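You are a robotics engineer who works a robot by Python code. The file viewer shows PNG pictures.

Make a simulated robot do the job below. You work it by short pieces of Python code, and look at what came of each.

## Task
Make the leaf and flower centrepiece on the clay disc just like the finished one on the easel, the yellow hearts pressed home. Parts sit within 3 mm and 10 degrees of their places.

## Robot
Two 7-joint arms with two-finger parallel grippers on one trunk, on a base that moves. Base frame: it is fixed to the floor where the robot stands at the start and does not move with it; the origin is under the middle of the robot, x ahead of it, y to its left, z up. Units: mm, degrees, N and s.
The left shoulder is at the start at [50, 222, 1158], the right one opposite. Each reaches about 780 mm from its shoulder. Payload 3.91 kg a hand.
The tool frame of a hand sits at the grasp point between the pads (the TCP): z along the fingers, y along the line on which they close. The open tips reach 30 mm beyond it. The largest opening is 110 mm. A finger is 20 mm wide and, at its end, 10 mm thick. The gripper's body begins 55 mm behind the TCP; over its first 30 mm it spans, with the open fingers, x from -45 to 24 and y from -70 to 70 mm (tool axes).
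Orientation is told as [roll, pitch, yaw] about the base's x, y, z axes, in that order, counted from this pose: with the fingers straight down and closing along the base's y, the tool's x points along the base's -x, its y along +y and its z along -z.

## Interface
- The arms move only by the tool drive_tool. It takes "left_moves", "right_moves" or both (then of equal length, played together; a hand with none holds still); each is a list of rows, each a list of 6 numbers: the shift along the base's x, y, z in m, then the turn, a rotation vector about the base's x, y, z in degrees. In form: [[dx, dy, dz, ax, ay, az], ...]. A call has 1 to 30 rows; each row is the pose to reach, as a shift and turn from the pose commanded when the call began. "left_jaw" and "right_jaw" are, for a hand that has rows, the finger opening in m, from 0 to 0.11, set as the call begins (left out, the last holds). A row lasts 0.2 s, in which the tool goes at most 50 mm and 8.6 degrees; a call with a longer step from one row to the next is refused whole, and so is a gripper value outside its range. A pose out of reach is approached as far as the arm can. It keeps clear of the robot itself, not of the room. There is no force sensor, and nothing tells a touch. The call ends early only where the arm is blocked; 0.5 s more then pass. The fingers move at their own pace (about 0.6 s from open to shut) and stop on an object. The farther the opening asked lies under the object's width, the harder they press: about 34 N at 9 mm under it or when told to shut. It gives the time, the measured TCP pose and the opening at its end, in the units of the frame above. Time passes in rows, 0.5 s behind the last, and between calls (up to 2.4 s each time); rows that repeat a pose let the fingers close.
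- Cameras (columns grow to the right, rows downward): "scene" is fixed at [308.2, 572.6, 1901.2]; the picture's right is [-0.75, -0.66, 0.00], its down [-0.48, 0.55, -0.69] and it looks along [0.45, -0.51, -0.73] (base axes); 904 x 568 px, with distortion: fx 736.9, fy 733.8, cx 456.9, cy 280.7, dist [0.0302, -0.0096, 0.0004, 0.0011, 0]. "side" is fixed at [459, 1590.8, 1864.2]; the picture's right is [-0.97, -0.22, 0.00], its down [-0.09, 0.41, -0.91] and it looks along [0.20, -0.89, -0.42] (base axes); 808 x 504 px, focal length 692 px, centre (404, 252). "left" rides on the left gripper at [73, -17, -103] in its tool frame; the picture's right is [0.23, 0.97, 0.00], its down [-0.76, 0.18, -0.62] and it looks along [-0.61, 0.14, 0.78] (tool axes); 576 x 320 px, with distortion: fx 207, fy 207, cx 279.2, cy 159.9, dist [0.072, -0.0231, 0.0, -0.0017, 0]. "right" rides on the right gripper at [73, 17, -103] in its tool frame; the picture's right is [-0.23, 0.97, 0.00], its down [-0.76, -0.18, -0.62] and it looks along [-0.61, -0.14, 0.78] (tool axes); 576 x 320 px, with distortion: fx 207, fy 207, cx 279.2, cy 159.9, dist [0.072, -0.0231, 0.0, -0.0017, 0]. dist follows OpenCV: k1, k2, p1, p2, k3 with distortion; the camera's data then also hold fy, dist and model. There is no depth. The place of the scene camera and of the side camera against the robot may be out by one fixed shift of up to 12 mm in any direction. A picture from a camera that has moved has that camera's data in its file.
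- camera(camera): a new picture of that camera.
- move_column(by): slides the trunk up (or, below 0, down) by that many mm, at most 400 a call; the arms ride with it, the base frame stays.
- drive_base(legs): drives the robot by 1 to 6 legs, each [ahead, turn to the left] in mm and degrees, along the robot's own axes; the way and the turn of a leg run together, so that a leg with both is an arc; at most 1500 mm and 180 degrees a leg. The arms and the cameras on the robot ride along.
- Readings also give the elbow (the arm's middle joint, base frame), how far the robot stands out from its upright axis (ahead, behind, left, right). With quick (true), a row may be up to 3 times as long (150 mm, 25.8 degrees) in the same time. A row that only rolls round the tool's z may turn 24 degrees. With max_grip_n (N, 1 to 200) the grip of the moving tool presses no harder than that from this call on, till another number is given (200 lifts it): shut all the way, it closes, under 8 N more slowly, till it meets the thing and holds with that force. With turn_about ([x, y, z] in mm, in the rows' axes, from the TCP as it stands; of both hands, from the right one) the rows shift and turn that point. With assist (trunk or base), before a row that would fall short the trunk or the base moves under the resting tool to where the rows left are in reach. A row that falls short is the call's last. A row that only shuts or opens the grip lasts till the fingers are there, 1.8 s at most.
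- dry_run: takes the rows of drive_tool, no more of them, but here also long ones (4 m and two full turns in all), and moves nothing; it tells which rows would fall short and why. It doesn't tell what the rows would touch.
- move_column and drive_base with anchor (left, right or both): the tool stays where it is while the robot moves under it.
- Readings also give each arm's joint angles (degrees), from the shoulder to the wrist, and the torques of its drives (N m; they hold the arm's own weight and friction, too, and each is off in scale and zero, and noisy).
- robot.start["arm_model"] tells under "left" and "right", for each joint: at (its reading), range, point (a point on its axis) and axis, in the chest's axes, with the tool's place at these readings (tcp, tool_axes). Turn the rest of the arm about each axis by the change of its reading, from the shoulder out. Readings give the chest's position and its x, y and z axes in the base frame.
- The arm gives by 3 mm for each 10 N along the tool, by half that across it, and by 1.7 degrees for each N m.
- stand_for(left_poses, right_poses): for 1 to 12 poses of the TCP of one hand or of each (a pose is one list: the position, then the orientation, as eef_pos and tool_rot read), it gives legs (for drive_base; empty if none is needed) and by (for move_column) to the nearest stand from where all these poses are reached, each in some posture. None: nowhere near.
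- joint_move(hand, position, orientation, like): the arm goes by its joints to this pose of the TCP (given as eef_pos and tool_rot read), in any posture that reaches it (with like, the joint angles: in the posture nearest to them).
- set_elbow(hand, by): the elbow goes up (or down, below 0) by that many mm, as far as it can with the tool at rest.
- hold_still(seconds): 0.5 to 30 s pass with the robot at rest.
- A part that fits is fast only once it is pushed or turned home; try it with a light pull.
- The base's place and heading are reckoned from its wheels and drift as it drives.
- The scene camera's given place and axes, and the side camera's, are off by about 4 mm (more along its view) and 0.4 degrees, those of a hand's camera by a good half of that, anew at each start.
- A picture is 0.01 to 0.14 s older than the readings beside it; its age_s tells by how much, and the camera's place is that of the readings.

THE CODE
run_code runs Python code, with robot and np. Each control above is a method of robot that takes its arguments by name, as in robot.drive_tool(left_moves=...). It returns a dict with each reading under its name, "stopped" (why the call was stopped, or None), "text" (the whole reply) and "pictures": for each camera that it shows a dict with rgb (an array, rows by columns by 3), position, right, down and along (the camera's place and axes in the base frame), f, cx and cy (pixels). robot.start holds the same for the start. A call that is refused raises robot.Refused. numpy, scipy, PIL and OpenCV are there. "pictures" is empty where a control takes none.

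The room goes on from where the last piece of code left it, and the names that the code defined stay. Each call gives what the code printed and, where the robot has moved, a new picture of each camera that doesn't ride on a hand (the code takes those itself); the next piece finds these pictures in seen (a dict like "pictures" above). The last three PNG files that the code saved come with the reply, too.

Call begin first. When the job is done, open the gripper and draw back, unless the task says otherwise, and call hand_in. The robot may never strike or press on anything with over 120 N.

Request:
begin()

```text
The code runs in /workdir/runs/start0.
time: 0.0
left_eef_pos: [334.6, 70.9, 1314.9]
left_tool_rot: [0.0, 0.0, 0.1]
left_grip_width: 110.0
left_joint angles: [137.7, 20.7, -85.4, 80.3, 134.0, -115.2, 71.9]
left_joint torques: [5.87, 0.51, 3.18, -4.6, 0.08, -0.08, -0.01]
left_elbow: [242.2, 311.6, 1368.7]
right_eef_pos: [486.3, -301.3, 1298.5]
right_tool_rot: [0.0, 0.0, 0.0]
right_grip_width: 110.0
right_joint angles: [133.5, -14.2, 106.0, 47.3, 55.2, 115.2, 145.0]
right_joint torques: [12.35, 0.11, -2.69, -1.17, 0.06, 0.11, -0.25]
right_elbow: [267.4, -168.2, 1356.5]
trunk travel left (down, up): [-400.0, 82.0]
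robot x, y, heading: [1.6, 2.3, -0.0]
stands out: [533.0, 293.0, 372.0, 371.0]
chest position: [-1.2, 0.6, 1157.8]
chest axes: [[1.0, 0.0, 0.0], [0.0, 1.0, 0.0], [0.0, 0.0, 1.0]]
at 0 s; pictures: scene, side
```

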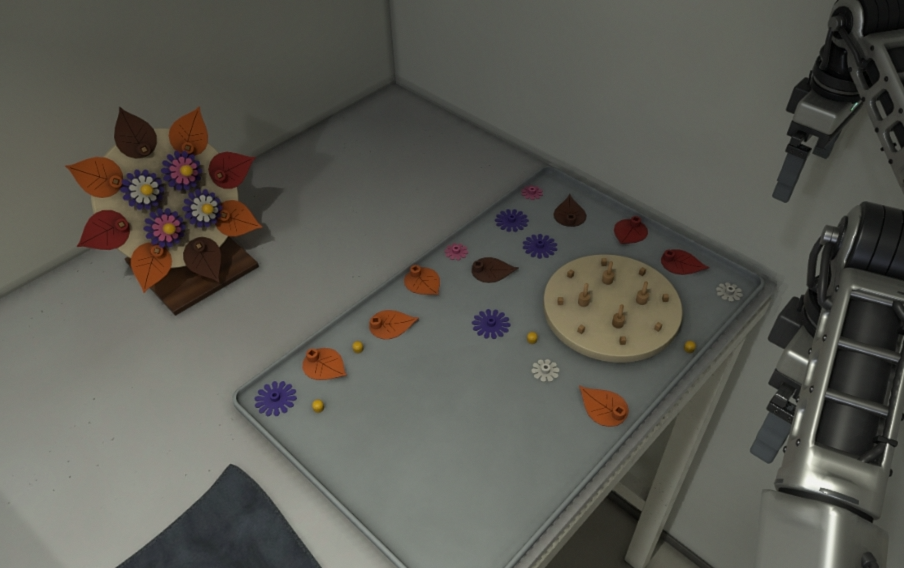

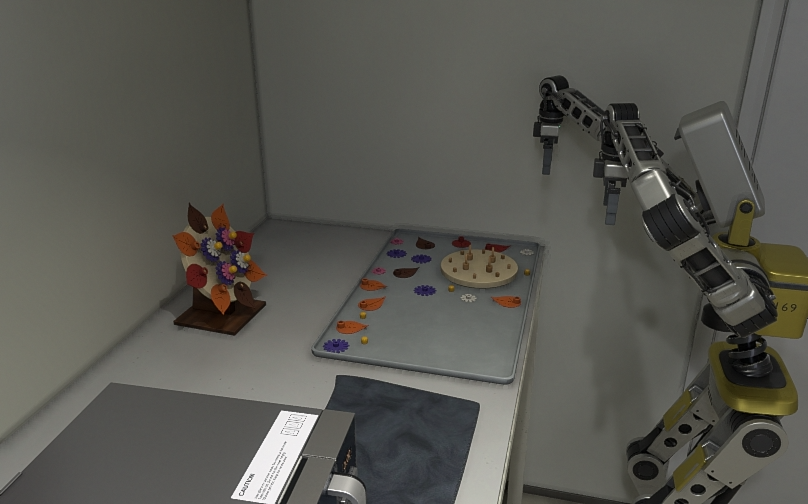

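```python
import json, cv2
from PIL import Image
s=robot.start
for k,v in s.items():
    if k not in('pictures',): print(k, v)
for k,p in s['pictures'].items():
    print(k,{a:b for a,b in p.items() if a!='rgb'})
def crop(rgb,x0,y0,x1,y1,sc,name):
    im=Image.fromarray(rgb[y0:y1,x0:x1]).resize((int((x1-x0)*sc),int((y1-y0)*sc)),Image.BICUBIC); im.save(name)
P0=s['pictures']
crop(P0['scene']['rgb'],50,90,290,330,4,'a.png')
crop(P0['scene']['rgb'],430,160,780,440,3.5,'b.png')
crop(P0['scene']['rgb'],230,230,530,440,3.5,'c.png')
```

```text
stopped None
text time: 0.0
left_eef_pos: [334.6, 70.9, 1314.9]
left_tool_rot: [0.0, 0.0, 0.1]
left_grip_width: 110.0
left_joint angles: [137.7, 20.7, -85.4, 80.3, 134.0, -115.2, 71.9]
left_joint torques: [5.87, 0.51, 3.18, -4.6, 0.08, -0.08, -0.01]
left_elbow: [242.2, 311.6, 1368.7]
right_eef_pos: [486.3, -301.3, 1298.5]
right_tool_rot: [0.0, 0.0, 0.0]
right_grip_width: 110.0
right_joint angles: [133.5, -14.2, 106.0, 47.3, 55.2, 115.2, 145.0]
right_joint torques: [12.35, 0.11, -2.69, -1.17, 0.06, 0.11, -0.25]
right_elbow: [267.4, -168.2, 1356.5]
trunk travel left (down, up): [-400.0, 82.0]
robot x, y, heading: [1.6, 2.3, -0.0]
stands out: [533.0, 293.0, 372.0, 371.0]
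chest position: [-1.2, 0.6, 1157.8]
chest axes: [[1.0, 0.0, 0.0], [0.0, 1.0, 0.0], [0.0, 0.0, 1.0]]
time 0.0
left_eef_pos [334.6, 70.9, 1314.9]
left_tool_rot [0.0, 0.0, 0.1]
left_grip_width 110.0
left_joint angles [137.7, 20.7, -85.4, 80.3, 134.0, -115.2, 71.9]
left_joint torques [5.87, 0.51, 3.18, -4.6, 0.08, -0.08, -0.01]
left_elbow [242.2, 311.6, 1368.7]
right_eef_pos [486.3, -301.3, 1298.5]
right_tool_rot [0.0, 0.0, 0.0]
right_grip_width 110.0
right_joint angles [133.5, -14.2, 106.0, 47.3, 55.2, 115.2, 145.0]
right_joint torques [12.35, 0.11, -2.69, -1.17, 0.06, 0.11, -0.25]
right_elbow [267.4, -168.2, 1356.5]
trunk travel left (down, up) [-400.0, 82.0]
robot x, y, heading [1.6, 2.3, -0.0]
stands out [533.0, 293.0, 372.0, 371.0]
chest position [-1.2, 0.6, 1157.8]
chest axes [[1.0, 0.0, 0.0], [0.0, 1.0, 0.0], [0.0, 0.0, 1.0]]
arm_model {'left': {'at': [137.66, 20.74, -85.42, 80.35, 134.01, -115.17, 71.9], 'range': [[-66.0, 170.0], [-23.0, 147.0], [-147.0, 147.0], [2.0, 144.0], [-164.0, 164.0], [-115.0, 115.0], [-172.0, 172.0]], 'point': [[50.0, 157.8, 0.0], [50.0, 222.2, 0.0], [106.2, 253.9, 61.7], [241.0, 309.0, 212.0], [278.8, 239.9, 263.9], [334.0, 71.5, 347.3], [334.0, 71.5, 292.3]], 'axis': [[0.0, -1.0, 0.0], [-0.7392, 0.0, 0.6735], [-0.6299, -0.3541, -0.6913], [0.7558, -0.0747, -0.6505], [-0.2818, 0.8597, -0.4261], [-0.9502, -0.3116, -0.0003], [-0.0006, 0.0008, 1.0]], 'slides': [False, False, False, False, False, False, False], 'tcp': [334.1, 71.3, 157.3], 'tool_axes': [[-1.0, -0.001, -0.0006], [-0.001, 1.0, -0.0008], [0.0006, -0.0008, -1.0]]}, 'right': {'at': [133.53, -14.16, 106.01, 47.25, 55.22, 115.16, 145.04], 'range': [[-66.0, 170.0], [-23.0, 147.0], [-147.0, 147.0], [2.0, 144.0], [-164.0, 164.0], [-115.0, 115.0], [-172.0, 172.0]], 'point': [[50.0, -157.8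, 0.0], [50.0, -222.2, 0.0], [112.8, -200.4, 59.6], [266.4, -168.1, 198.0], [340.2, -199.6, 247.5], [485.5, -301.1, 330.8], [485.5, -301.1, 275.8]], 'axis': [[0.0, -1.0, 0.0], [0.6888, 0.0, -0.725], [0.703, 0.2447, 0.6678], [0.6131, 0.2675, -0.7433], [0.7419, -0.5184, 0.4254], [0.5728, 0.8197, 0.0], [0.0002, -0.0001, -1.0]], 'slides': [False, False, False, False, False, False, False], 'tcp': [485.5, -301.1, 140.8], 'tool_axes': [[-1.0, -0.0004, -0.0002], [-0.0004, 1.0, -0.0001], [0.0002, -0.0001, -1.0]]}}
scene {'position': array([ 308.2,  572.6, 1901.2]), 'right': array([-0.7499, -0.6615,  0.    ]), 'down': array([-0.4812,  0.5455, -0.6861]), 'along': array([ 0.4539, -0.5145, -0.7275]), 'f': 736.9, 'cx': 456.9, 'cy': 280.7, 'fy': 733.8, 'dist': array([ 0.0302, -0.0096,  0.0004,  0.0011,  0.    ]), 'model': 'radial', 'age_s': 0.056}
right {'position': array([ 410.4, -283.6, 1400.8]), 'right': array([0.2264, 0.974 , 0.0015]), 'down': array([ 0.7615, -0.178 ,  0.6233]), 'along': array([ 0.6074, -0.14  , -0.7819]), 'f': 207.0, 'cx': 279.2, 'cy': 159.9, 'fy': 207.0, 'dist': array([ 0.072 , -0.0231,  0.    , -0.0017,  0.    ]), 'model': 'radial', 'age_s': 0.039}
left {'position': array([ 259.8,   53.5, 1417.7]), 'right': array([-0.2293,  0.9733, -0.0022]), 'down': array([0.7604, 0.1806, 0.6239]), 'along': array([ 0.6077,  0.1414, -0.7815]), 'f': 207.0, 'cx': 279.2, 'cy': 159.9, 'fy': 207.0, 'dist': array([ 0.072 , -0.0231,  0.    , -0.0017,  0.    ]), 'model': 'radial', 'age_s': 0.037}
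side {'position': array([ 459. , 1590.8, 1864.2]), 'right': array([-0.9744, -0.2246,  0.    ]), 'down': array([-0.0936,  0.4061, -0.909 ]), 'along': array([ 0.2042, -0.8858, -0.4167]), 'f': 692.4, 'cx': 404.0, 'cy': 252.0, 'age_s': 0.054}
at 0 s; pictures: a.png, b.png, c.png
```

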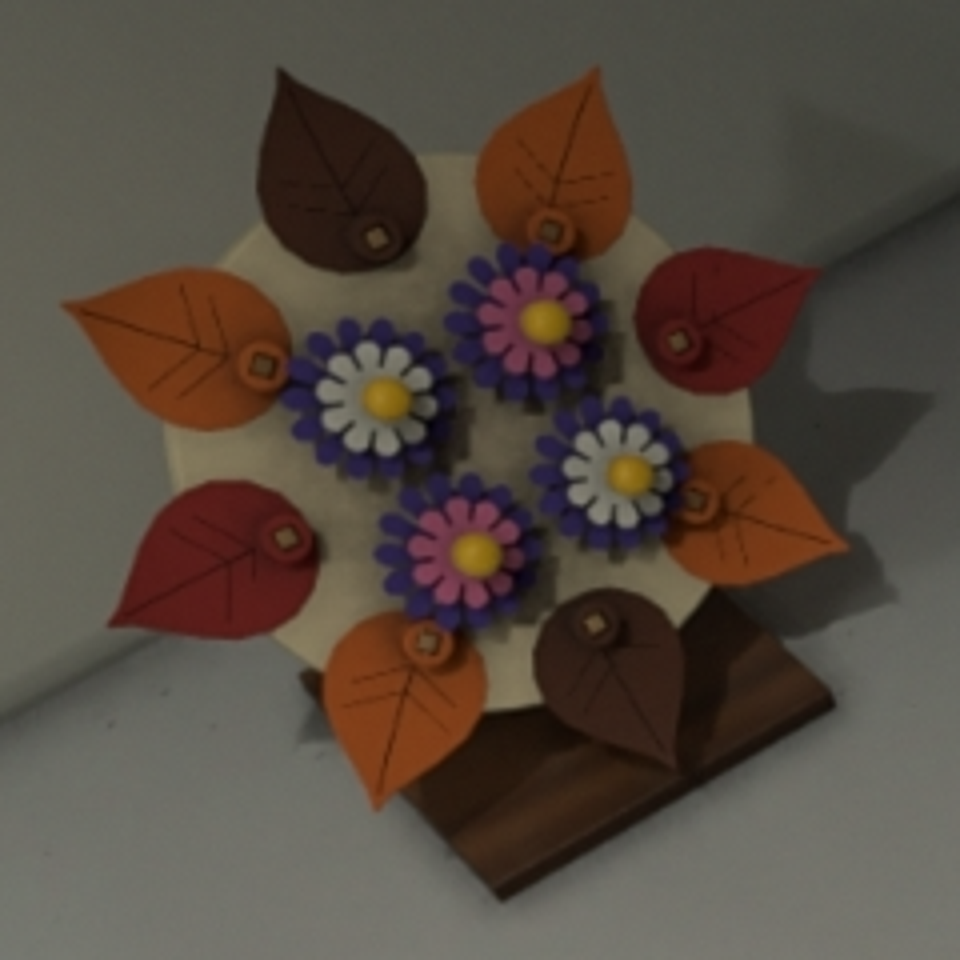

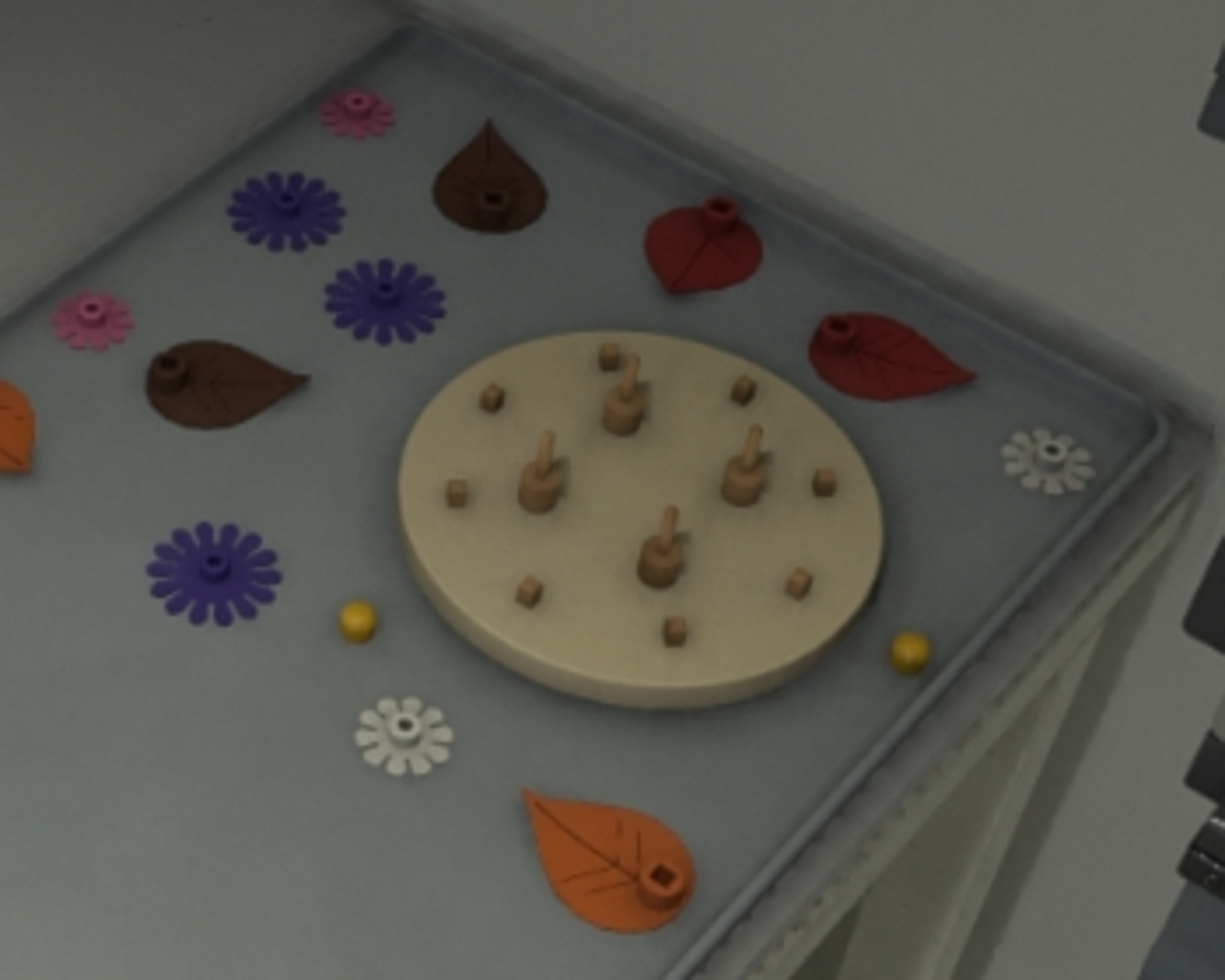

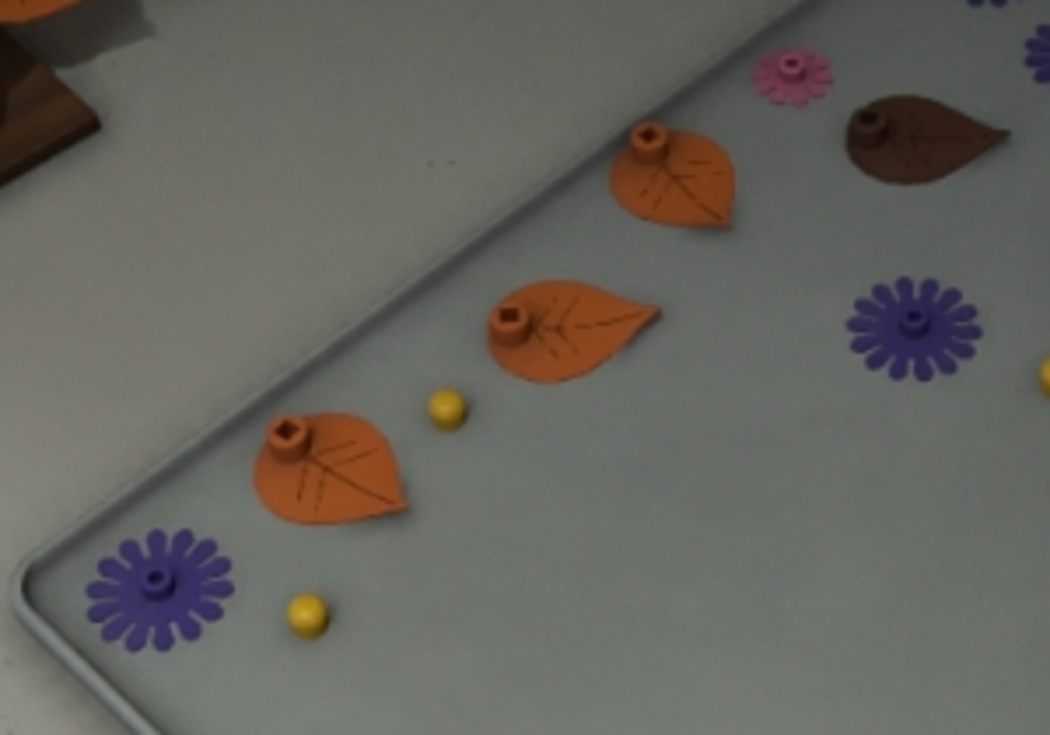

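```python
from scipy.spatial.transform import Rotation as Rot
def Kd(p):
    K=np.array([[p['f'],0,p['cx']],[0,p.get('fy',p['f']),p['cy']],[0,0,1.]])
    d=np.array(p.get('dist',np.zeros(5)),float)
    return K,d
def Rc(p):
    R=np.array([p['right'],p['down'],p['along']],float).T
    u,_,vt=np.linalg.svd(R); return u@vt
def ray(p,uv):
    K,d=Kd(p)
    n=cv2.undistortPointsIter(np.array(uv,float).reshape(-1,1,2),K,d,None,None,(cv2.TERM_CRITERIA_COUNT|cv2.TERM_CRITERIA_EPS,50,1e-9)).reshape(-1,2)
    v=np.c_[n,np.ones(len(n))]@Rc(p).T
    v/=np.linalg.norm(v,axis=1)[:,None]
    return v if np.ndim(uv)>1 else v[0]
def proj(p,X):
    K,d=Kd(p); X=np.array(X,float); one=X.ndim==1
    Xc=(X.reshape(-1,3)-p['position'])@Rc(p)
    uv,_=cv2.projectPoints(Xc,np.zeros(3),np.zeros(3),K,d)
    uv=uv.reshape(-1,2)
    return uv[0] if one else uv
def onz(p,uv,z):
    v=ray(p,uv); o=np.array(p['position'])
    if v.ndim==1: return o+v*(z-o[2])/v[2]
    return o+v*((z-o[2])/v[:,2])[:,None]
def tri(obs):
    A=np.zeros((3,3));b=np.zeros(3)
    for p,uv in obs:
        v=ray(p,uv);M=np.eye(3)-np.outer(v,v);A+=M;b+=M@p['position']
    X=np.linalg.solve(A,b)
    return X,[np.round(proj(p,X)-uv,1) for p,uv in obs]
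S,D=P0['scene'],P0['side']
for n,a,b in [('y1',(318,406),(364.5,340)),('y2',(358,346.5),(363,315.5)),('y3',(532.3,337.5),(451,288.5)),('y4',(690,346.5),(527,271.5)),('pur',(275,398),(336.5,345)),('w',(729,291),(527,252)),('pink',(532,192),(396,242))]:
    print(n,tri([(S,a),(D,b)]))
crop(D['rgb'],300,220,560,390,4.5,'a.png')
crop(D['rgb'],160,190,290,340,6,'b.png')
Image.fromarray(np.vstack([P0['left']['rgb'],P0['right']['rgb']])).resize((1152,1280),Image.BICUBIC).save('c.png')
```

```text
y1 (array([860.67300879, 253.66328133, 996.31502484]), [array([-0.9, -1.3]), array([0.8, 0.6])])
y2 (array([898.22885912, 138.52327014, 993.70867052]), [array([-0.5, -0.8]), array([0.5, 0.4])])
y3 (array([706.3822054 , -56.82186743, 992.720515  ]), [array([-0.9, -1.1]), array([0.7, 0.5])])
y4 (array([ 511.96989367, -202.99619391,  995.21133436]), [array([-1.4, -1.5]), array([1. , 0.5])])
pur (array([919.80496566, 285.27062376, 993.80986121]), [array([-0.7, -1.1]), array([0.6, 0.5])])
w (array([ 523.09810381, -359.98144573,  985.39699528]), [array([-0.6, -0.7]), array([0.5, 0.2])])
pink (array([ 932.03709177, -353.40656659,  980.69116584]), [array([-0.4, -0.6]), array([0.3, 0.3])])
at 0 s; pictures: a.png, b.png, c.png
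```

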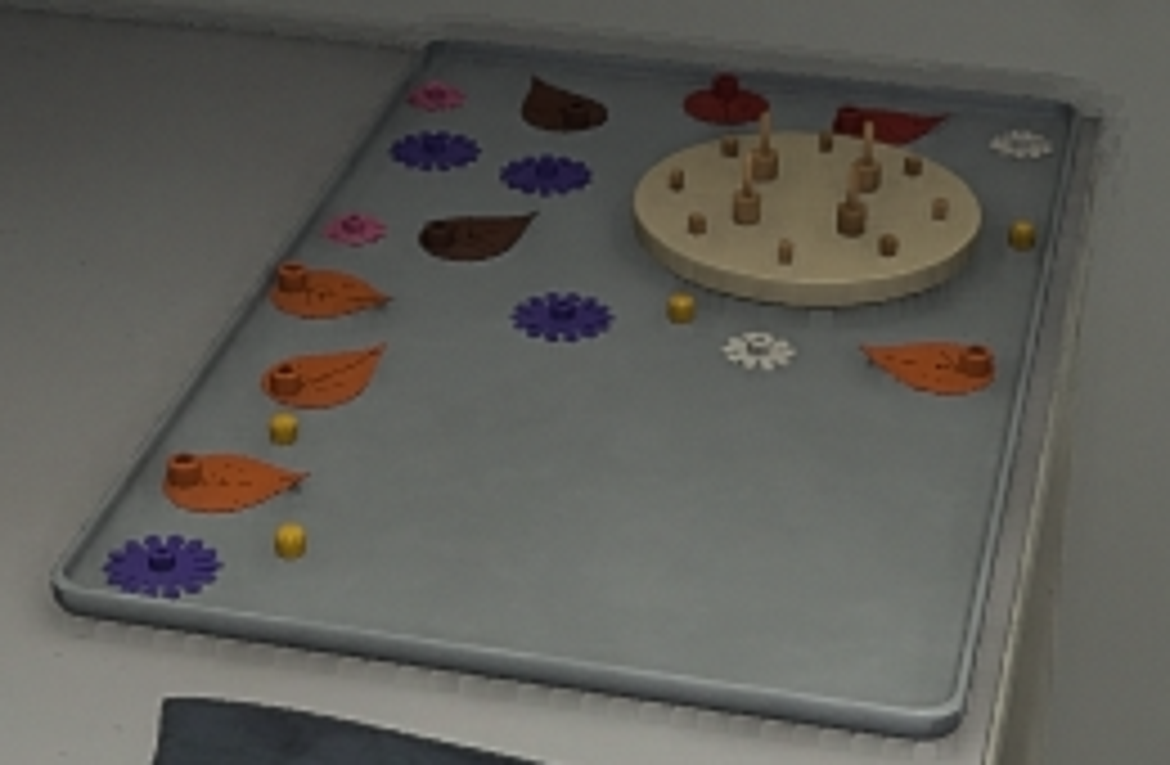

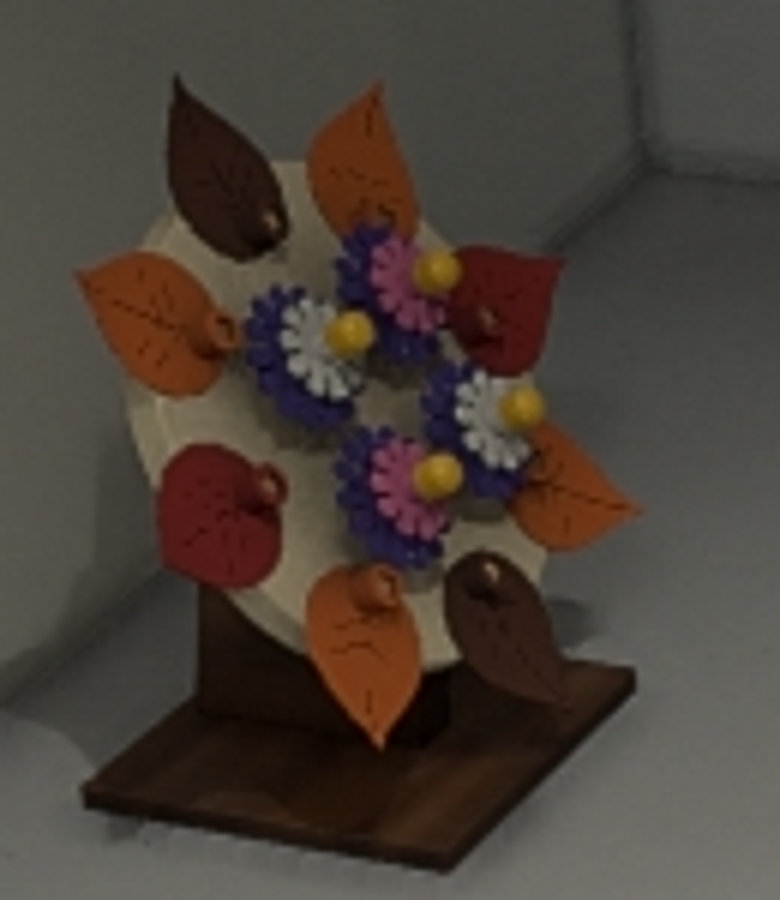

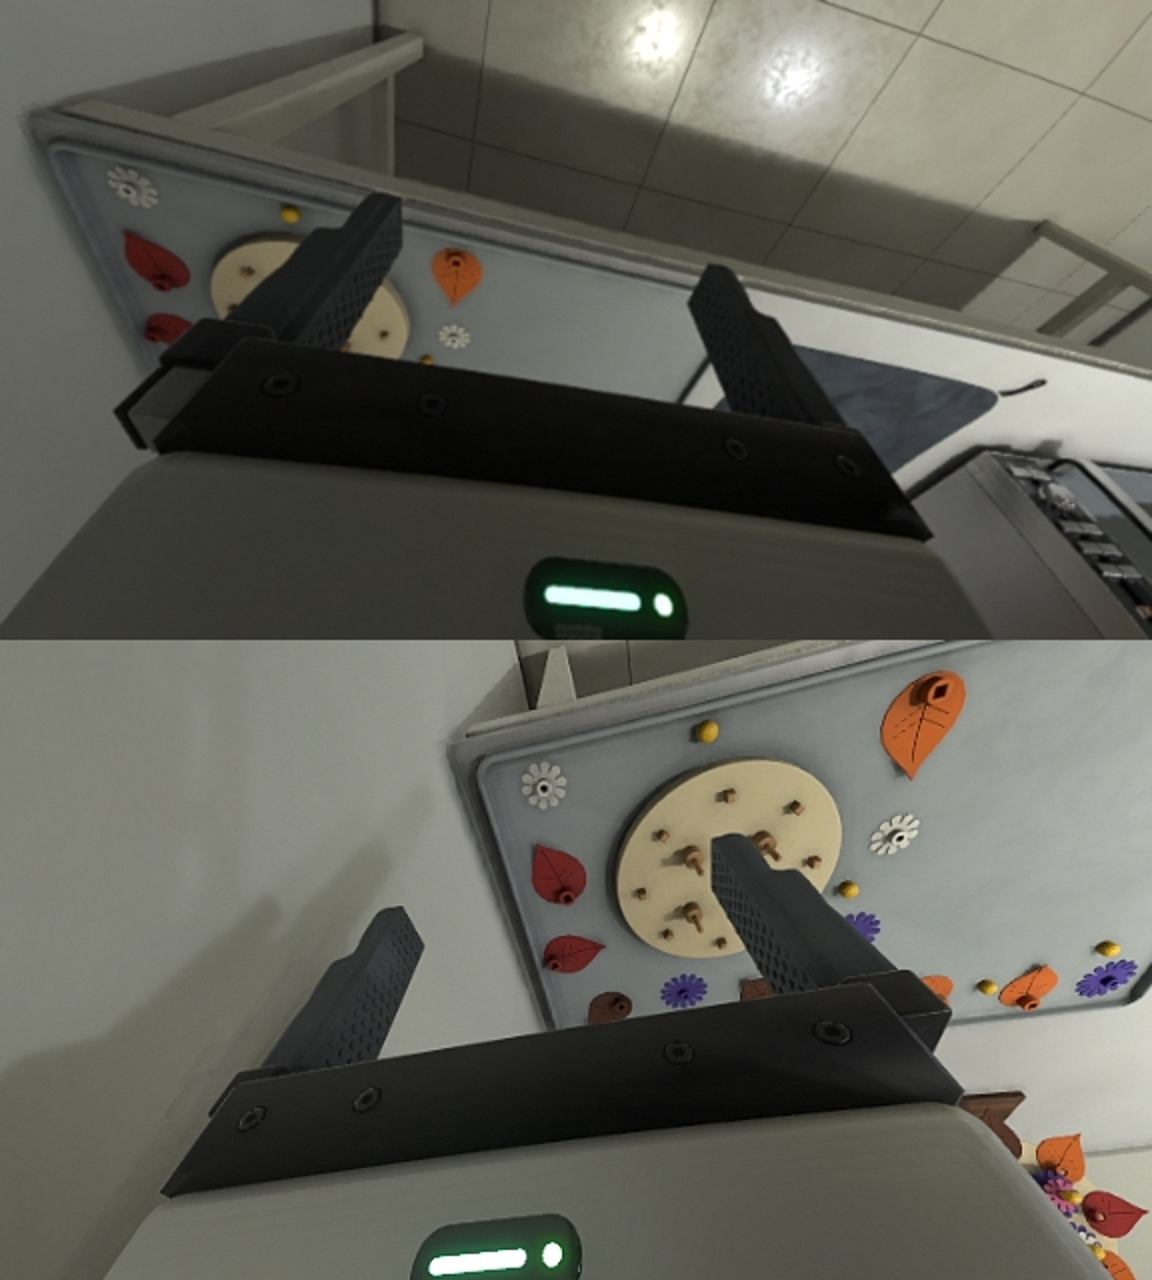

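```python
np.set_printoptions(precision=1,suppress=True,linewidth=150)
def B(u,v): return (430+u/3.5,160+v/3.5)
def C(u,v): return (230+u/3.5,230+v/3.5)
def E(u,v): return (300+u/4.5,220+v/4.5)
pts={'pink1':(B(358,102),E(436,90)),'pink2':(B(92,308),E(354,222)),'pur1':(B(288,198),E(434,143)),'pur2':(B(386,288),E(546,165)),'pur3':(B(214,562),E(562,303)),'pur4':(C(156,577),E(162,553)),
'wh1':(B(1051,450),E(1022,138)),'wh2':(B(405,724),E(758,340)),
'br1':(B(493,198),E(574,103)),'br1t':(B(490,118),E(534,76)),'br2':(B(168,362),E(438,227)),'br2t':(B(311,378),E(540,211)),
'red1':(B(720,207),E(726,77)),'red2':(B(838,323),E(848,111)),'red2t':(B(978,376),E(950,116)),
'or1':(B(662,876),E(976,352)),'or1t':(B(524,788),E(860,346)),'or2':(C(649,134),E(291,269)),'or2t':(C(730,228),E(392,299)),'or3':(C(509,315),E(286,372)),'or3t':(C(662,311),E(386,344)),'or4':(C(288,430),E(184,462)),'or4t':(C(410,508),E(310,474)),
'postA':(B(633,358),E(766,115)),'postB':(B(756,428),E(868,123)),'pegN':(B(675,624),E(888,238)),
'corner1':((237,399),(313,349)),'corner2':((548,168),(396,230)),'corner3':((763,281),(539,243)),'wall':((394,82),(268,218))}
RP={}
for k,(a,b) in pts.items():
    X,e=tri([(S,a),(D,b)]);RP[k]=X;print(k,X,e)
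R0=P0['right']
print(tri([(S,B(1051,450)),(R0,(544/2,(789-640)/2))]))
print(tri([(S,B(405,724)),(R0,(899/2,(838-640)/2))]))
print(tri([(S,B(662,876)),(R0,(940/2,(691-640)/2))]))
print('easel',tri([(S,(165,198)),(D,(222,256))]))
```

```text
pink1 [ 929.3 -350.5  989.9] [array([-0.1, -0.1]), array([0.1, 0.1])]
pink2 [ 929.7 -129.9  992. ] [array([-0.2, -0.2]), array([0.1, 0.1])]
pur1 [ 909.3 -263.3  989.8] [array([-0.2, -0.3]), array([0.2, 0.2])]
pur2 [ 827.3 -239.7  992.6] [array([-0.3, -0.4]), array([0.2, 0.2])]
pur3 [774.6 -37.3 998.2] [array([-0.8, -1.1]), array([0.7, 0.5])]
pur4 [921.4 283.6 998.4] [array([-0.7, -1.1]), array([0.6, 0.5])]
wh1 [ 523.3 -363.4  988.4] [array([-0.6, -0.6]), array([0.4, 0.2])]
wh2 [654.4 -22.2 995.8] [array([-0.7, -0.9]), array([0.6, 0.4])]
br1 [ 824.5 -326.5  999.3] [array([-0.7, -1.1]), array([0.6, 0.5])]
br1t [ 866.3 -385.7  991.6] [array([-0.2, -0.3]), array([0.2, 0.1])]
br2 [ 872.2 -120.9  998.9] [array([-0.3, -0.5]), array([0.3, 0.2])]
br2t [ 814.3 -160.3  997.3] [array([-0.5, -0.8]), array([0.4, 0.3])]
red1 [ 731.4 -399.6  997.6] [array([-0.5, -0.6]), array([0.4, 0.3])]
red2 [ 641.9 -366.4  995. ] [array([-0.5, -0.7]), array([0.4, 0.3])]
red2t [ 573.3 -383.4  990.7] [array([-0.7, -0.8]), array([0.5, 0.3])]
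or1 [ 527.5  -26.2 1001.2] [array([-1. , -1.2]), array([0.8, 0.4])]
or1t [595.6 -27.9 996.3] [array([-0.5, -0.7]), array([0.4, 0.2])]
or2 [ 944.8  -40.6 1000.2] [array([-0.5, -0.8]), array([0.4, 0.4])]
or2t [876.6 -24.  995.7] [array([-0.7, -1. ]), array([0.6, 0.5])]
or3 [ 911.7   86.5 1001. ] [array([-0.4, -0.7]), array([0.4, 0.3])]
or3t [864.6  35.9 997.5] [array([-0.9, -1.3]), array([0.8, 0.6])]
or4 [ 937.3  196.9 1001.1] [array([-0.6, -0.9]), array([0.5, 0.5])]
or4t [868.3 188.9 997.9] [array([-0.7, -1.1]), array([0.6, 0.5])]
postA [ 681.2 -227.7 1048.6] [array([-0.5, -0.6]), array([0.4, 0.2])]
postB [ 615.  -225.3 1050.4] [array([-0.8, -1. ]), array([0.6, 0.4])]
pegN [ 590.5 -129.9 1017.7] [array([-0.9, -1. ]), array([0.6, 0.4])]
corner1 [961.  323.5 998.3] [array([-1.9, -2.9]), array([1.7, 1.5])]
corner2 [ 948.4 -424.8  990.1] [array([-0.6, -1.1]), array([0.6, 0.5])]
corner3 [ 489.5 -405.   998.8] [array([-1.1, -1.1]), array([0.8, 0.4])]
wall [1410.1 -457.2  979.6] [array([-0. , -0.1]), array([0., 0.])]
(array([ 512.8, -319.5, 1030.9]), [array([-0.4, -0.3]), array([-0.1, -0.5])])
(array([ 642.8,   -7.8, 1015.4]), [array([0.9, 1.2]), array([-0.2,  1.2])])
(array([ 520.5,  -13.1, 1019.6]), [array([0.2, 0.2]), array([-0. ,  0.3])])
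easel (array([1227.1,  213.1, 1158.6]), [array([-0.2, -0.3]), array([0.1, 0.2])])
at 0 s; pictures: none, as the robot has not moved
```

```python
import time
def sf(l=None,r=None):
    kw={}
    if l: kw['left_poses']=l
    if r: kw['right_poses']=r
    try:
        o=robot.stand_for(**kw); print(o['text'])
    except Exception as e: print('ERR',e)
z=1020
sf(r=[[930,-350,z,0,0,0],[650,-190,z,0,0,0]])
sf(r=[[945,-40,z,0,0,0],[650,-190,z,0,0,0]])
sf(l=[[945,-40,z,0,0,0],[650,-190,z,0,0,0]])
sf(l=[[921,284,z,0,0,0],[650,-190,z,0,0,0]])
sf(r=[[650,-190,z,0,0,0]])
sf(l=[[650,-190,z,0,0,0]])
print([m for m in dir(robot) if not m.startswith('_')])
crop(D['rgb'],500,60,808,504,2.5,'a.png')
```

```text
legs: [[300.0, 0.0], [0.0, 15.0]]
by: 0.0
legs: [[0.0, 26.6], [335.4, 0.0], [0.0, 3.4]]
by: 0.0
legs: [[0.0, -18.4], [237.2, 0.0], [0.0, -41.6]]
by: 0.0
legs: [[0.0, 14.0], [309.2, 0.0], [0.0, -44.0]]
by: 0.0
legs: [[150.0, 0.0]]
by: 0.0
legs: [[0.0, -18.4], [237.2, 0.0], [0.0, 3.4]]
by: 0.0
['Refused', 'start']
at 0 s; pictures: scene, side, a.png
```

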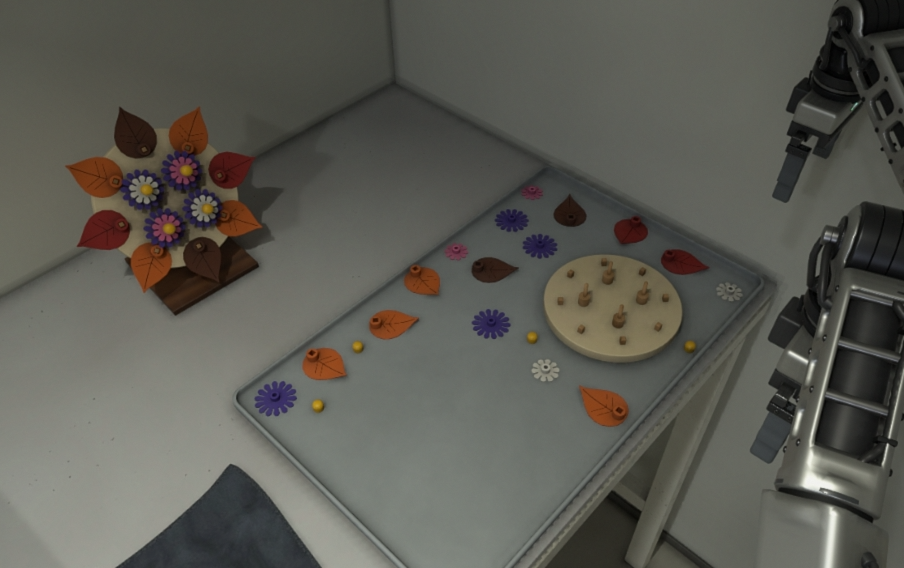

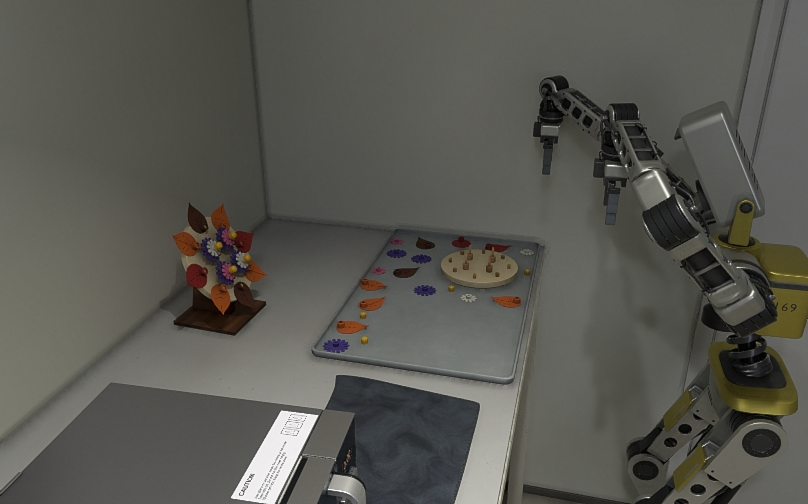

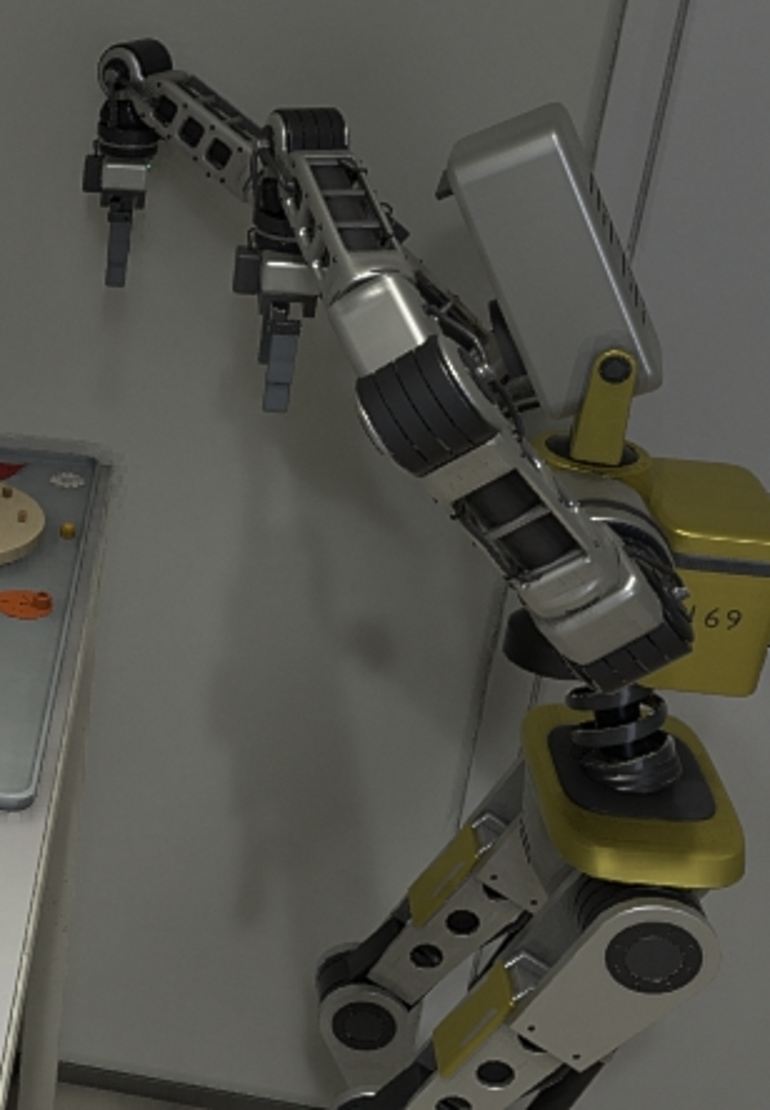

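```python
R0m=np.diag([-1.,1,-1])
def rpy2R(r): return Rot.from_euler('xyz',r,degrees=True).as_matrix()@R0m
def R2rpy(R): return Rot.from_matrix(R@R0m).as_euler('xyz',degrees=True)
LAST=dict(robot.start)
def upd(o):
    global LAST
    for k,v in o.items():
        if k not in('pictures',): LAST[k]=v
    return o
def pose(h): return np.array(LAST[h+'_eef_pos'],float),rpy2R(LAST[h+'_tool_rot'])
def mkrows(dp,rv,step=30.,astep=7.,nmin=1):
    n=max(nmin,int(np.ceil(np.linalg.norm(dp)/step)),int(np.ceil(np.linalg.norm(rv)/astep)))
    return [list(np.r_[dp*(i/n)/1000.,rv*(i/n)]) for i in range(1,n+1)]
def rel(h,dp=(0,0,0),rv=(0,0,0),jaw=None,step=30.,astep=7.,hold=0,nmin=1,**kw):
    dp=np.array(dp,float);rv=np.array(rv,float)
    n=max(nmin,int(np.ceil(np.linalg.norm(dp)/step)),int(np.ceil(np.linalg.norm(rv)/astep)))
    parts=int(np.ceil(n/(30-hold)))
    for j in range(parts):
        rows=mkrows(dp/parts,rv/parts,step,astep,int(np.ceil(nmin/parts)))
        if j==parts-1: rows+= [rows[-1]]*hold
        a={h+'_moves':[[float(x) for x in r] for r in rows]}
        if jaw is not None: a[h+'_jaw']=jaw/1000.
        o=upd(robot.drive_tool(**a,**kw))
        if o['stopped']: print('STOPPED',o['stopped']); break
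    return o
def st(h): print(h,LAST[h+'_eef_pos'],LAST[h+'_tool_rot'],'w',LAST[h+'_grip_width'],'q',LAST[h+'_joint angles'],'el',LAST[h+'_elbow'],'t',LAST['time'])
PICS=[]
def cam(h):
    o=robot.camera(camera=h); upd(o); p=o['pictures'][h]
    if h in('left','right'):
        p['tcp'],p['R']=pose(h); p['w']=LAST[h+'_grip_width']; p['q']=LAST[h+'_joint angles']
    p['name']=h; p['id']=len(PICS); PICS.append(p); return p
def show(ps,name='a.png',sc=2):
    if isinstance(ps,dict): ps=[ps]
    im=np.vstack([p['rgb'] for p in ps]); Image.fromarray(im).resize((int(im.shape[1]*sc),int(im.shape[0]*sc)),Image.BICUBIC).save(name)
o=robot.camera(camera='left'); print(o['text']); print(o.keys())
o=rel('left',(40,0,-60),(0,0,-170)); print(o['text'])
p1=cam('left'); show(p1)
```

```text
taken
dict_keys(['stopped', 'text', 'taken', 'pictures'])
time: 5.5
left_eef_pos: [375.5, 71.6, 1255.5]
left_tool_rot: [0.0, -0.3, -170.0]
left_grip_width: 110.0
left_joint angles: [131.6, 22.4, -90.1, 84.7, 128.3, -107.8, -101.4]
left_joint torques: [6.85, 0.87, 4.15, -4.2, -0.01, -0.12, -0.01]
left_elbow: [260.4, 317.1, 1346.9]
right_eef_pos: [486.5, -301.3, 1298.5]
right_tool_rot: [0.0, 0.0, 0.0]
right_grip_width: 110.0
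right_joint angles: [133.5, -14.2, 106.0, 47.4, 55.2, 115.1, 145.0]
right_joint torques: [12.33, -0.15, -2.88, -1.41, 0.04, 0.05, -0.2]
right_elbow: [267.4, -168.2, 1356.5]
left joints allow a turn about the tool's z of: [70.0, -300.0]
trunk travel left (down, up): [-400.0, 82.0]
robot x, y, heading: [1.6, 2.3, -0.0]
stands out: [533.0, 293.0, 377.0, 371.0]
chest position: [-1.1, 0.6, 1158.1]
chest axes: [[1.0, 0.0, -0.0001], [0.0, 1.0, 0.0], [0.0001, 0.0, 1.0]]
at 6 s; pictures: scene, side, a.png
```

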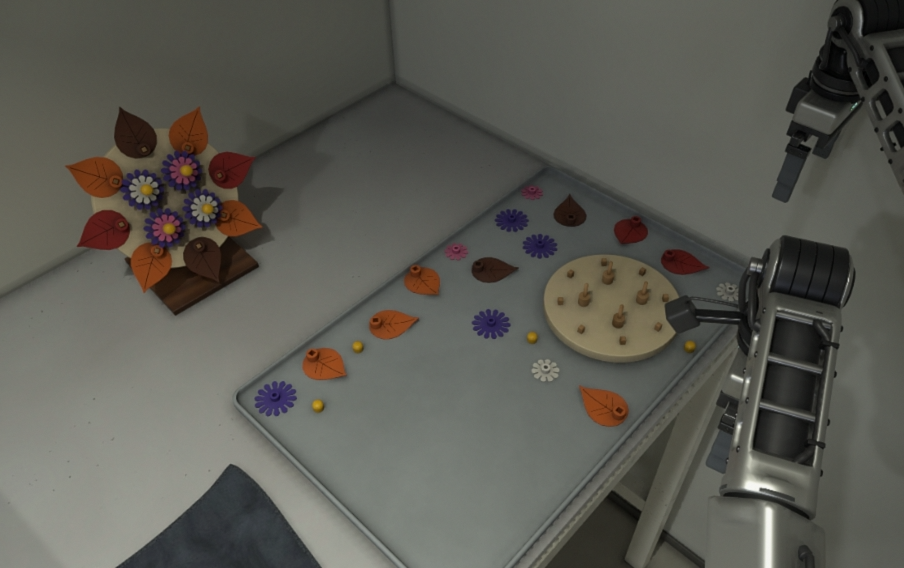

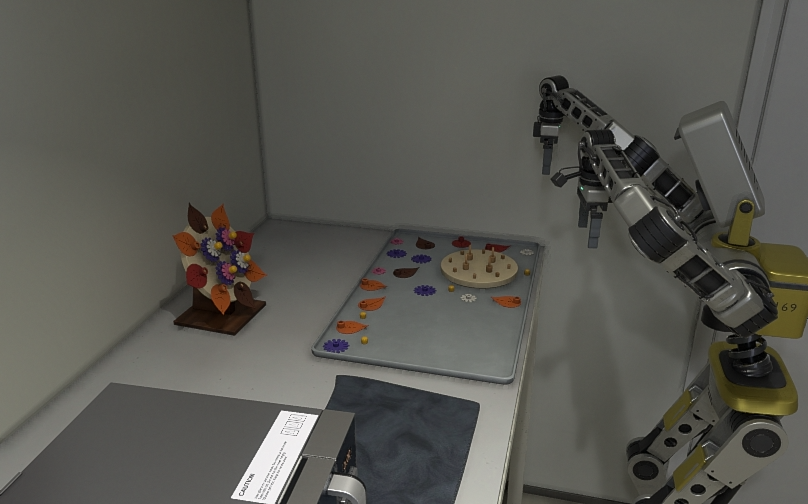

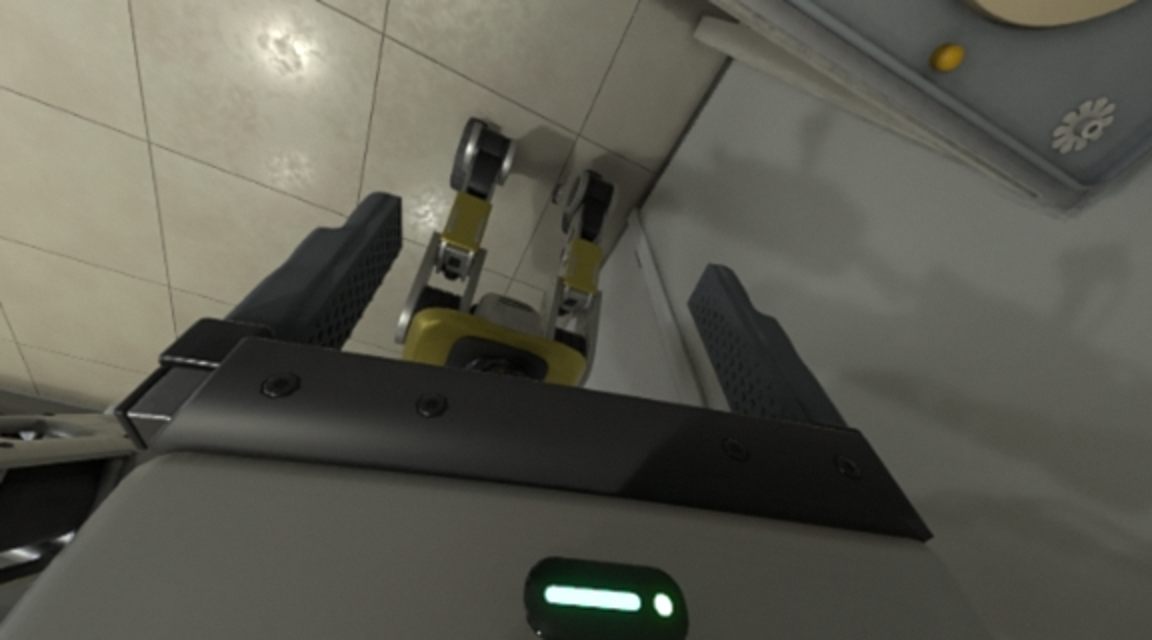

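```python
print('hip L',tri([(D,(722,388)),(p1,(212,158))]))
print('hip R',tri([(D,(711,345)),(p1,(290,174))]))
print('knee R',tri([(D,(628,462)),(p1,(297,88))]))
for y in (0,): print('lidar', [ (lambda v,o:o+v*(y-o[1])/v[1])(ray(D,uv),D['position']) for uv in [(701,315),(715,365),(693,110),(676,135)]])
print('table edge',onz(S,(775,285),980),onz(S,(545,568),980),onz(D,(545,245),980),onz(D,(508,490),980))
print('wall',onz(S,(394,82),980),onz(S,(548,166),980),onz(S,(775,283),980))
AM=robot.start['arm_model']
def fk(h,q,full=False):
    m=AM[h];T=np.eye(4);pts=[];axs=[]
    for i in range(7):
        a=np.array(m['axis'][i]);a=a/np.linalg.norm(a);p=np.array(m['point'][i])
        pts.append(T[:3,:3]@p+T[:3,3]);axs.append(T[:3,:3]@a)
        R=Rot.from_rotvec(a*np.radians(q[i]-m['at'][i])).as_matrix()
        Ti=np.eye(4);Ti[:3,:3]=R;Ti[:3,3]=p-R@p;T=T@Ti
    tcp=T[:3,:3]@np.array(m['tcp'])+T[:3,3];R=T[:3,:3]@np.array(m['tool_axes']).T
    return (tcp,R,np.array(pts),np.array(axs)) if full else (tcp,R)
t,R=fk('left',LAST['left_joint angles']);print(t+LAST['chest position'],R2rpy(R))
for h in('left','right'):
    P=np.array(AM[h]['point']);print(np.linalg.norm(P[3]-P[1]),np.linalg.norm(P[5]-P[3]))
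    for e in (2,10,20,40):
        q=list(AM[h]['at']);q[3]=e;P=fk(h,q,True)[2];print(e,np.linalg.norm(P[5]-P[1]))
for p in (P0['left'],p1):
    t,R=(np.array(robot.start['left_eef_pos']),rpy2R(robot.start['left_tool_rot'])) if p is not p1 else (p['tcp'],p['R'])
    print(R.T@(p['position']-t)); 
    with np.printoptions(precision=4): print((R.T@Rc(p)).T)
```

```text
hip L (array([ 39.9, 128.7, 904.9]), [array([-1. ,  0.6]), array([-0.1,  1. ])])
hip R (array([  25.9, -117. ,  866. ]), [array([-3.9,  2.7]), array([-0.3,  3.7])])
knee R (array([177.9, -98.5, 463.4]), [array([-0.3,  0. ]), array([-0.1,  0.2])])
lidar [array([  84.8,    0. , 1023.6]), array([ 29. ,   0. , 887.5]), array([ 184.6,    0. , 1519.5]), array([ 210.6,    0. , 1462.7])]
table edge [ 471.4 -428.8  980. ] [472.6 220.1 980. ] [ 473.5 -439.2  980. ] [490.1 645.  980. ]
wall [1409.4 -456.6  980. ] [ 956.3 -439.2  980. ] [ 473.4 -433.2  980. ]
[ 373.7   71.7 1256.1] [   0.1   -0.1 -169.9]
298.2603560649655 288.7236394893913
2 586.2310184635179
10 586.876399717642
20 583.6643944604463
40 563.9761656132378
298.2612445491368 288.6687548038409
2 586.1707387814544
10 586.8247955659789
20 583.6239957571864
40 563.959055339865
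[  74.8  -17.3 -102.8]
[[ 0.2276  0.9737  0.0022]
 [-0.7607  0.1792 -0.6239]
 [-0.6079  0.1403  0.7815]]
[  71.3  -16.2 -101.7]
[[ 0.2283  0.9736 -0.0028]
 [-0.7624  0.177  -0.6224]
 [-0.6054  0.1442  0.7827]]
at 6 s; pictures: none, as the robot has not moved
```

```python
o=robot.dry_run(right_moves=[[0.02,0.1,-0.1,0,0,0],[0.05,0.1,-0.25,0,0,0]]);print(o['text']);print(o.keys())
from scipy.optimize import least_squares
def ik(h,pos,R,q0,wq=0.02,elbow_pref=None):
    rg=np.array(AM[h]['range'],float)
    def f(q):
        t,Rr,P,_=fk(h,q,True)
        r=[t-pos,np.degrees(Rot.from_matrix(Rr@R.T).as_rotvec())*3,wq*(q-q0)]
        if elbow_pref is not None: r.append(0.01*(P[3]-elbow_pref))
        return np.concatenate(r)
    s=least_squares(f,np.clip(q0,rg[:,0]+1.1,rg[:,1]-1.1),bounds=(rg[:,0]+1,rg[:,1]-1))
    t,Rr,P,_=fk(h,s.x,True)
    return s.x,np.linalg.norm(f(s.x)[:6]),P[3]
def tochest(X,b,zc=1158):
    R=Rot.from_euler('z',b[2],degrees=True).as_matrix();return R.T@(np.array(X,float)-[b[0],b[1],zc]),R
for b in [(200,0,0),(300,0,0),(340,0,0)]:
  for h in ('right','left'):
    print(b,h)
    for n,X in [('discC',(650,-190)),('near',(575,-190)),('dR',(650,-265)),('wh1',(523,-363)),('red1',(731,-400)),('pink1',(930,-350)),('or2',(945,-40)),('or1',(527,-26)),('or4',(937,197))]:
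        p,Rb=tochest((*X,1030),b)
        q,e,el=ik(h,p,Rb.T@rpy2R((0,0,0)),np.array(AM[h]['at']))
        if e<2: print('  ',n,q,round(e,1),Rb@el+[b[0],b[1],1158])
        else: print('  ',n,'no',round(e))
```

```text
right hand would fall short: row 1, 2 (row 1: the arm would meet the robot's body; short by 12.0 mm and 0.0 degrees; another posture of the arm reaches the last pose; with assist the robot looks for a place from which the rows are in reach)
dict_keys(['stopped', 'text', 'right hand would fall short', 'pictures'])
(200, 0, 0) right
   discC no 55
   near no 74
   dR no 10
   wh1 [139.2 -22.  127.7 123.3  54.6  57.9 104.8] 0.0 [ 443.5 -125.5 1363.4]
   red1 [109.7  -9.2 112.4  64.5  64.1  82.2 130.3] 0.0 [ 532.  -193.2 1250.6]
   pink1 no 73
   or2 no 99
   or1 no 198
   or4 no 186
(200, 0, 0) left
   discC no 17
   near [102.3 -22.  -92.   59.5 103.2 -90.1  81.4] 0.3 [ 512.4   92.2 1214.7]
   dR no 63
   wh1 no 114
   red1 no 173
   pink1 no 226
   or2 no 107
   or1 [ 113.2   10.7 -100.   107.9  110.4  -78.4   93.1] 0.0 [ 523.6  258.1 1271.3]
   or4 no 70
(300, 0, 0) right
   discC no 77
   near no 76
   dR no 26
   wh1 [145.8 -22.  120.1 141.4  54.   52.5  87.5] 0.0 [ 517.2 -126.8 1385.8]
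   red1 [116.5 -18.7 111.8  95.   65.5  76.4 111.5] 0.0 [ 610.9 -144.4 1279.7]
   pink1 no 7
   or2 no 54
   or1 no 196
   or4 no 164
(300, 0, 0) left
   discC [ 111.7  -22.  -101.2   65.8  116.6  -81.5   83.7] 0.0 [ 601.    92.6 1253.7]
   near [117.2 -22.  -99.1  80.2 118.9 -76.5  96.6] 0.0 [ 590.3   92.5 1278. ]
   dR no 47
   wh1 no 120
   red1 no 150
   pink1 no 177
   or2 no 44
   or1 [118.5   6.9 -96.4 123.8 112.9 -72.7 111.8] 0.0 [ 612.7  238.4 1298.3]
   or4 no 3
(340, 0, 0) right
   discC no 78
   near no 76
   dR no 27
   wh1 no 14
   red1 [118.8 -20.8 111.2 104.7  65.8  74.6 104.6] 0.0 [ 643.1 -133.8 1288.8]
   pink1 [105.1  -6.5 113.2  43.7  64.2  86.7 146.7] 0.0 [ 679.5 -206.8 1227.9]
   or2 no 49
   or1 no 201
   or4 no 163
(340, 0, 0) left
   discC [ 115.   -21.6 -100.6   74.2  118.3  -78.4   90.7] 0.0 [ 635.8   94.3 1268.5]
   near [108.7 -22.  -90.1  86.6 107.8 -83.6 107.6] 1.9 [ 644.3   92.2 1244. ]
   dR no 46
   wh1 no 127
   red1 no 145
   pink1 no 161
   or2 no 20
   or1 [122.    3.5 -94.4 128.6 114.8 -69.2 119.2] 0.0 [ 643.9  220.5 1314.5]
   or4 [ 103.1   20.1 -106.8   48.1  107.3  -89.4   26.1] 0.0 [ 669.9  306.6 1217.3]
at 6 s; pictures: scene, side
```

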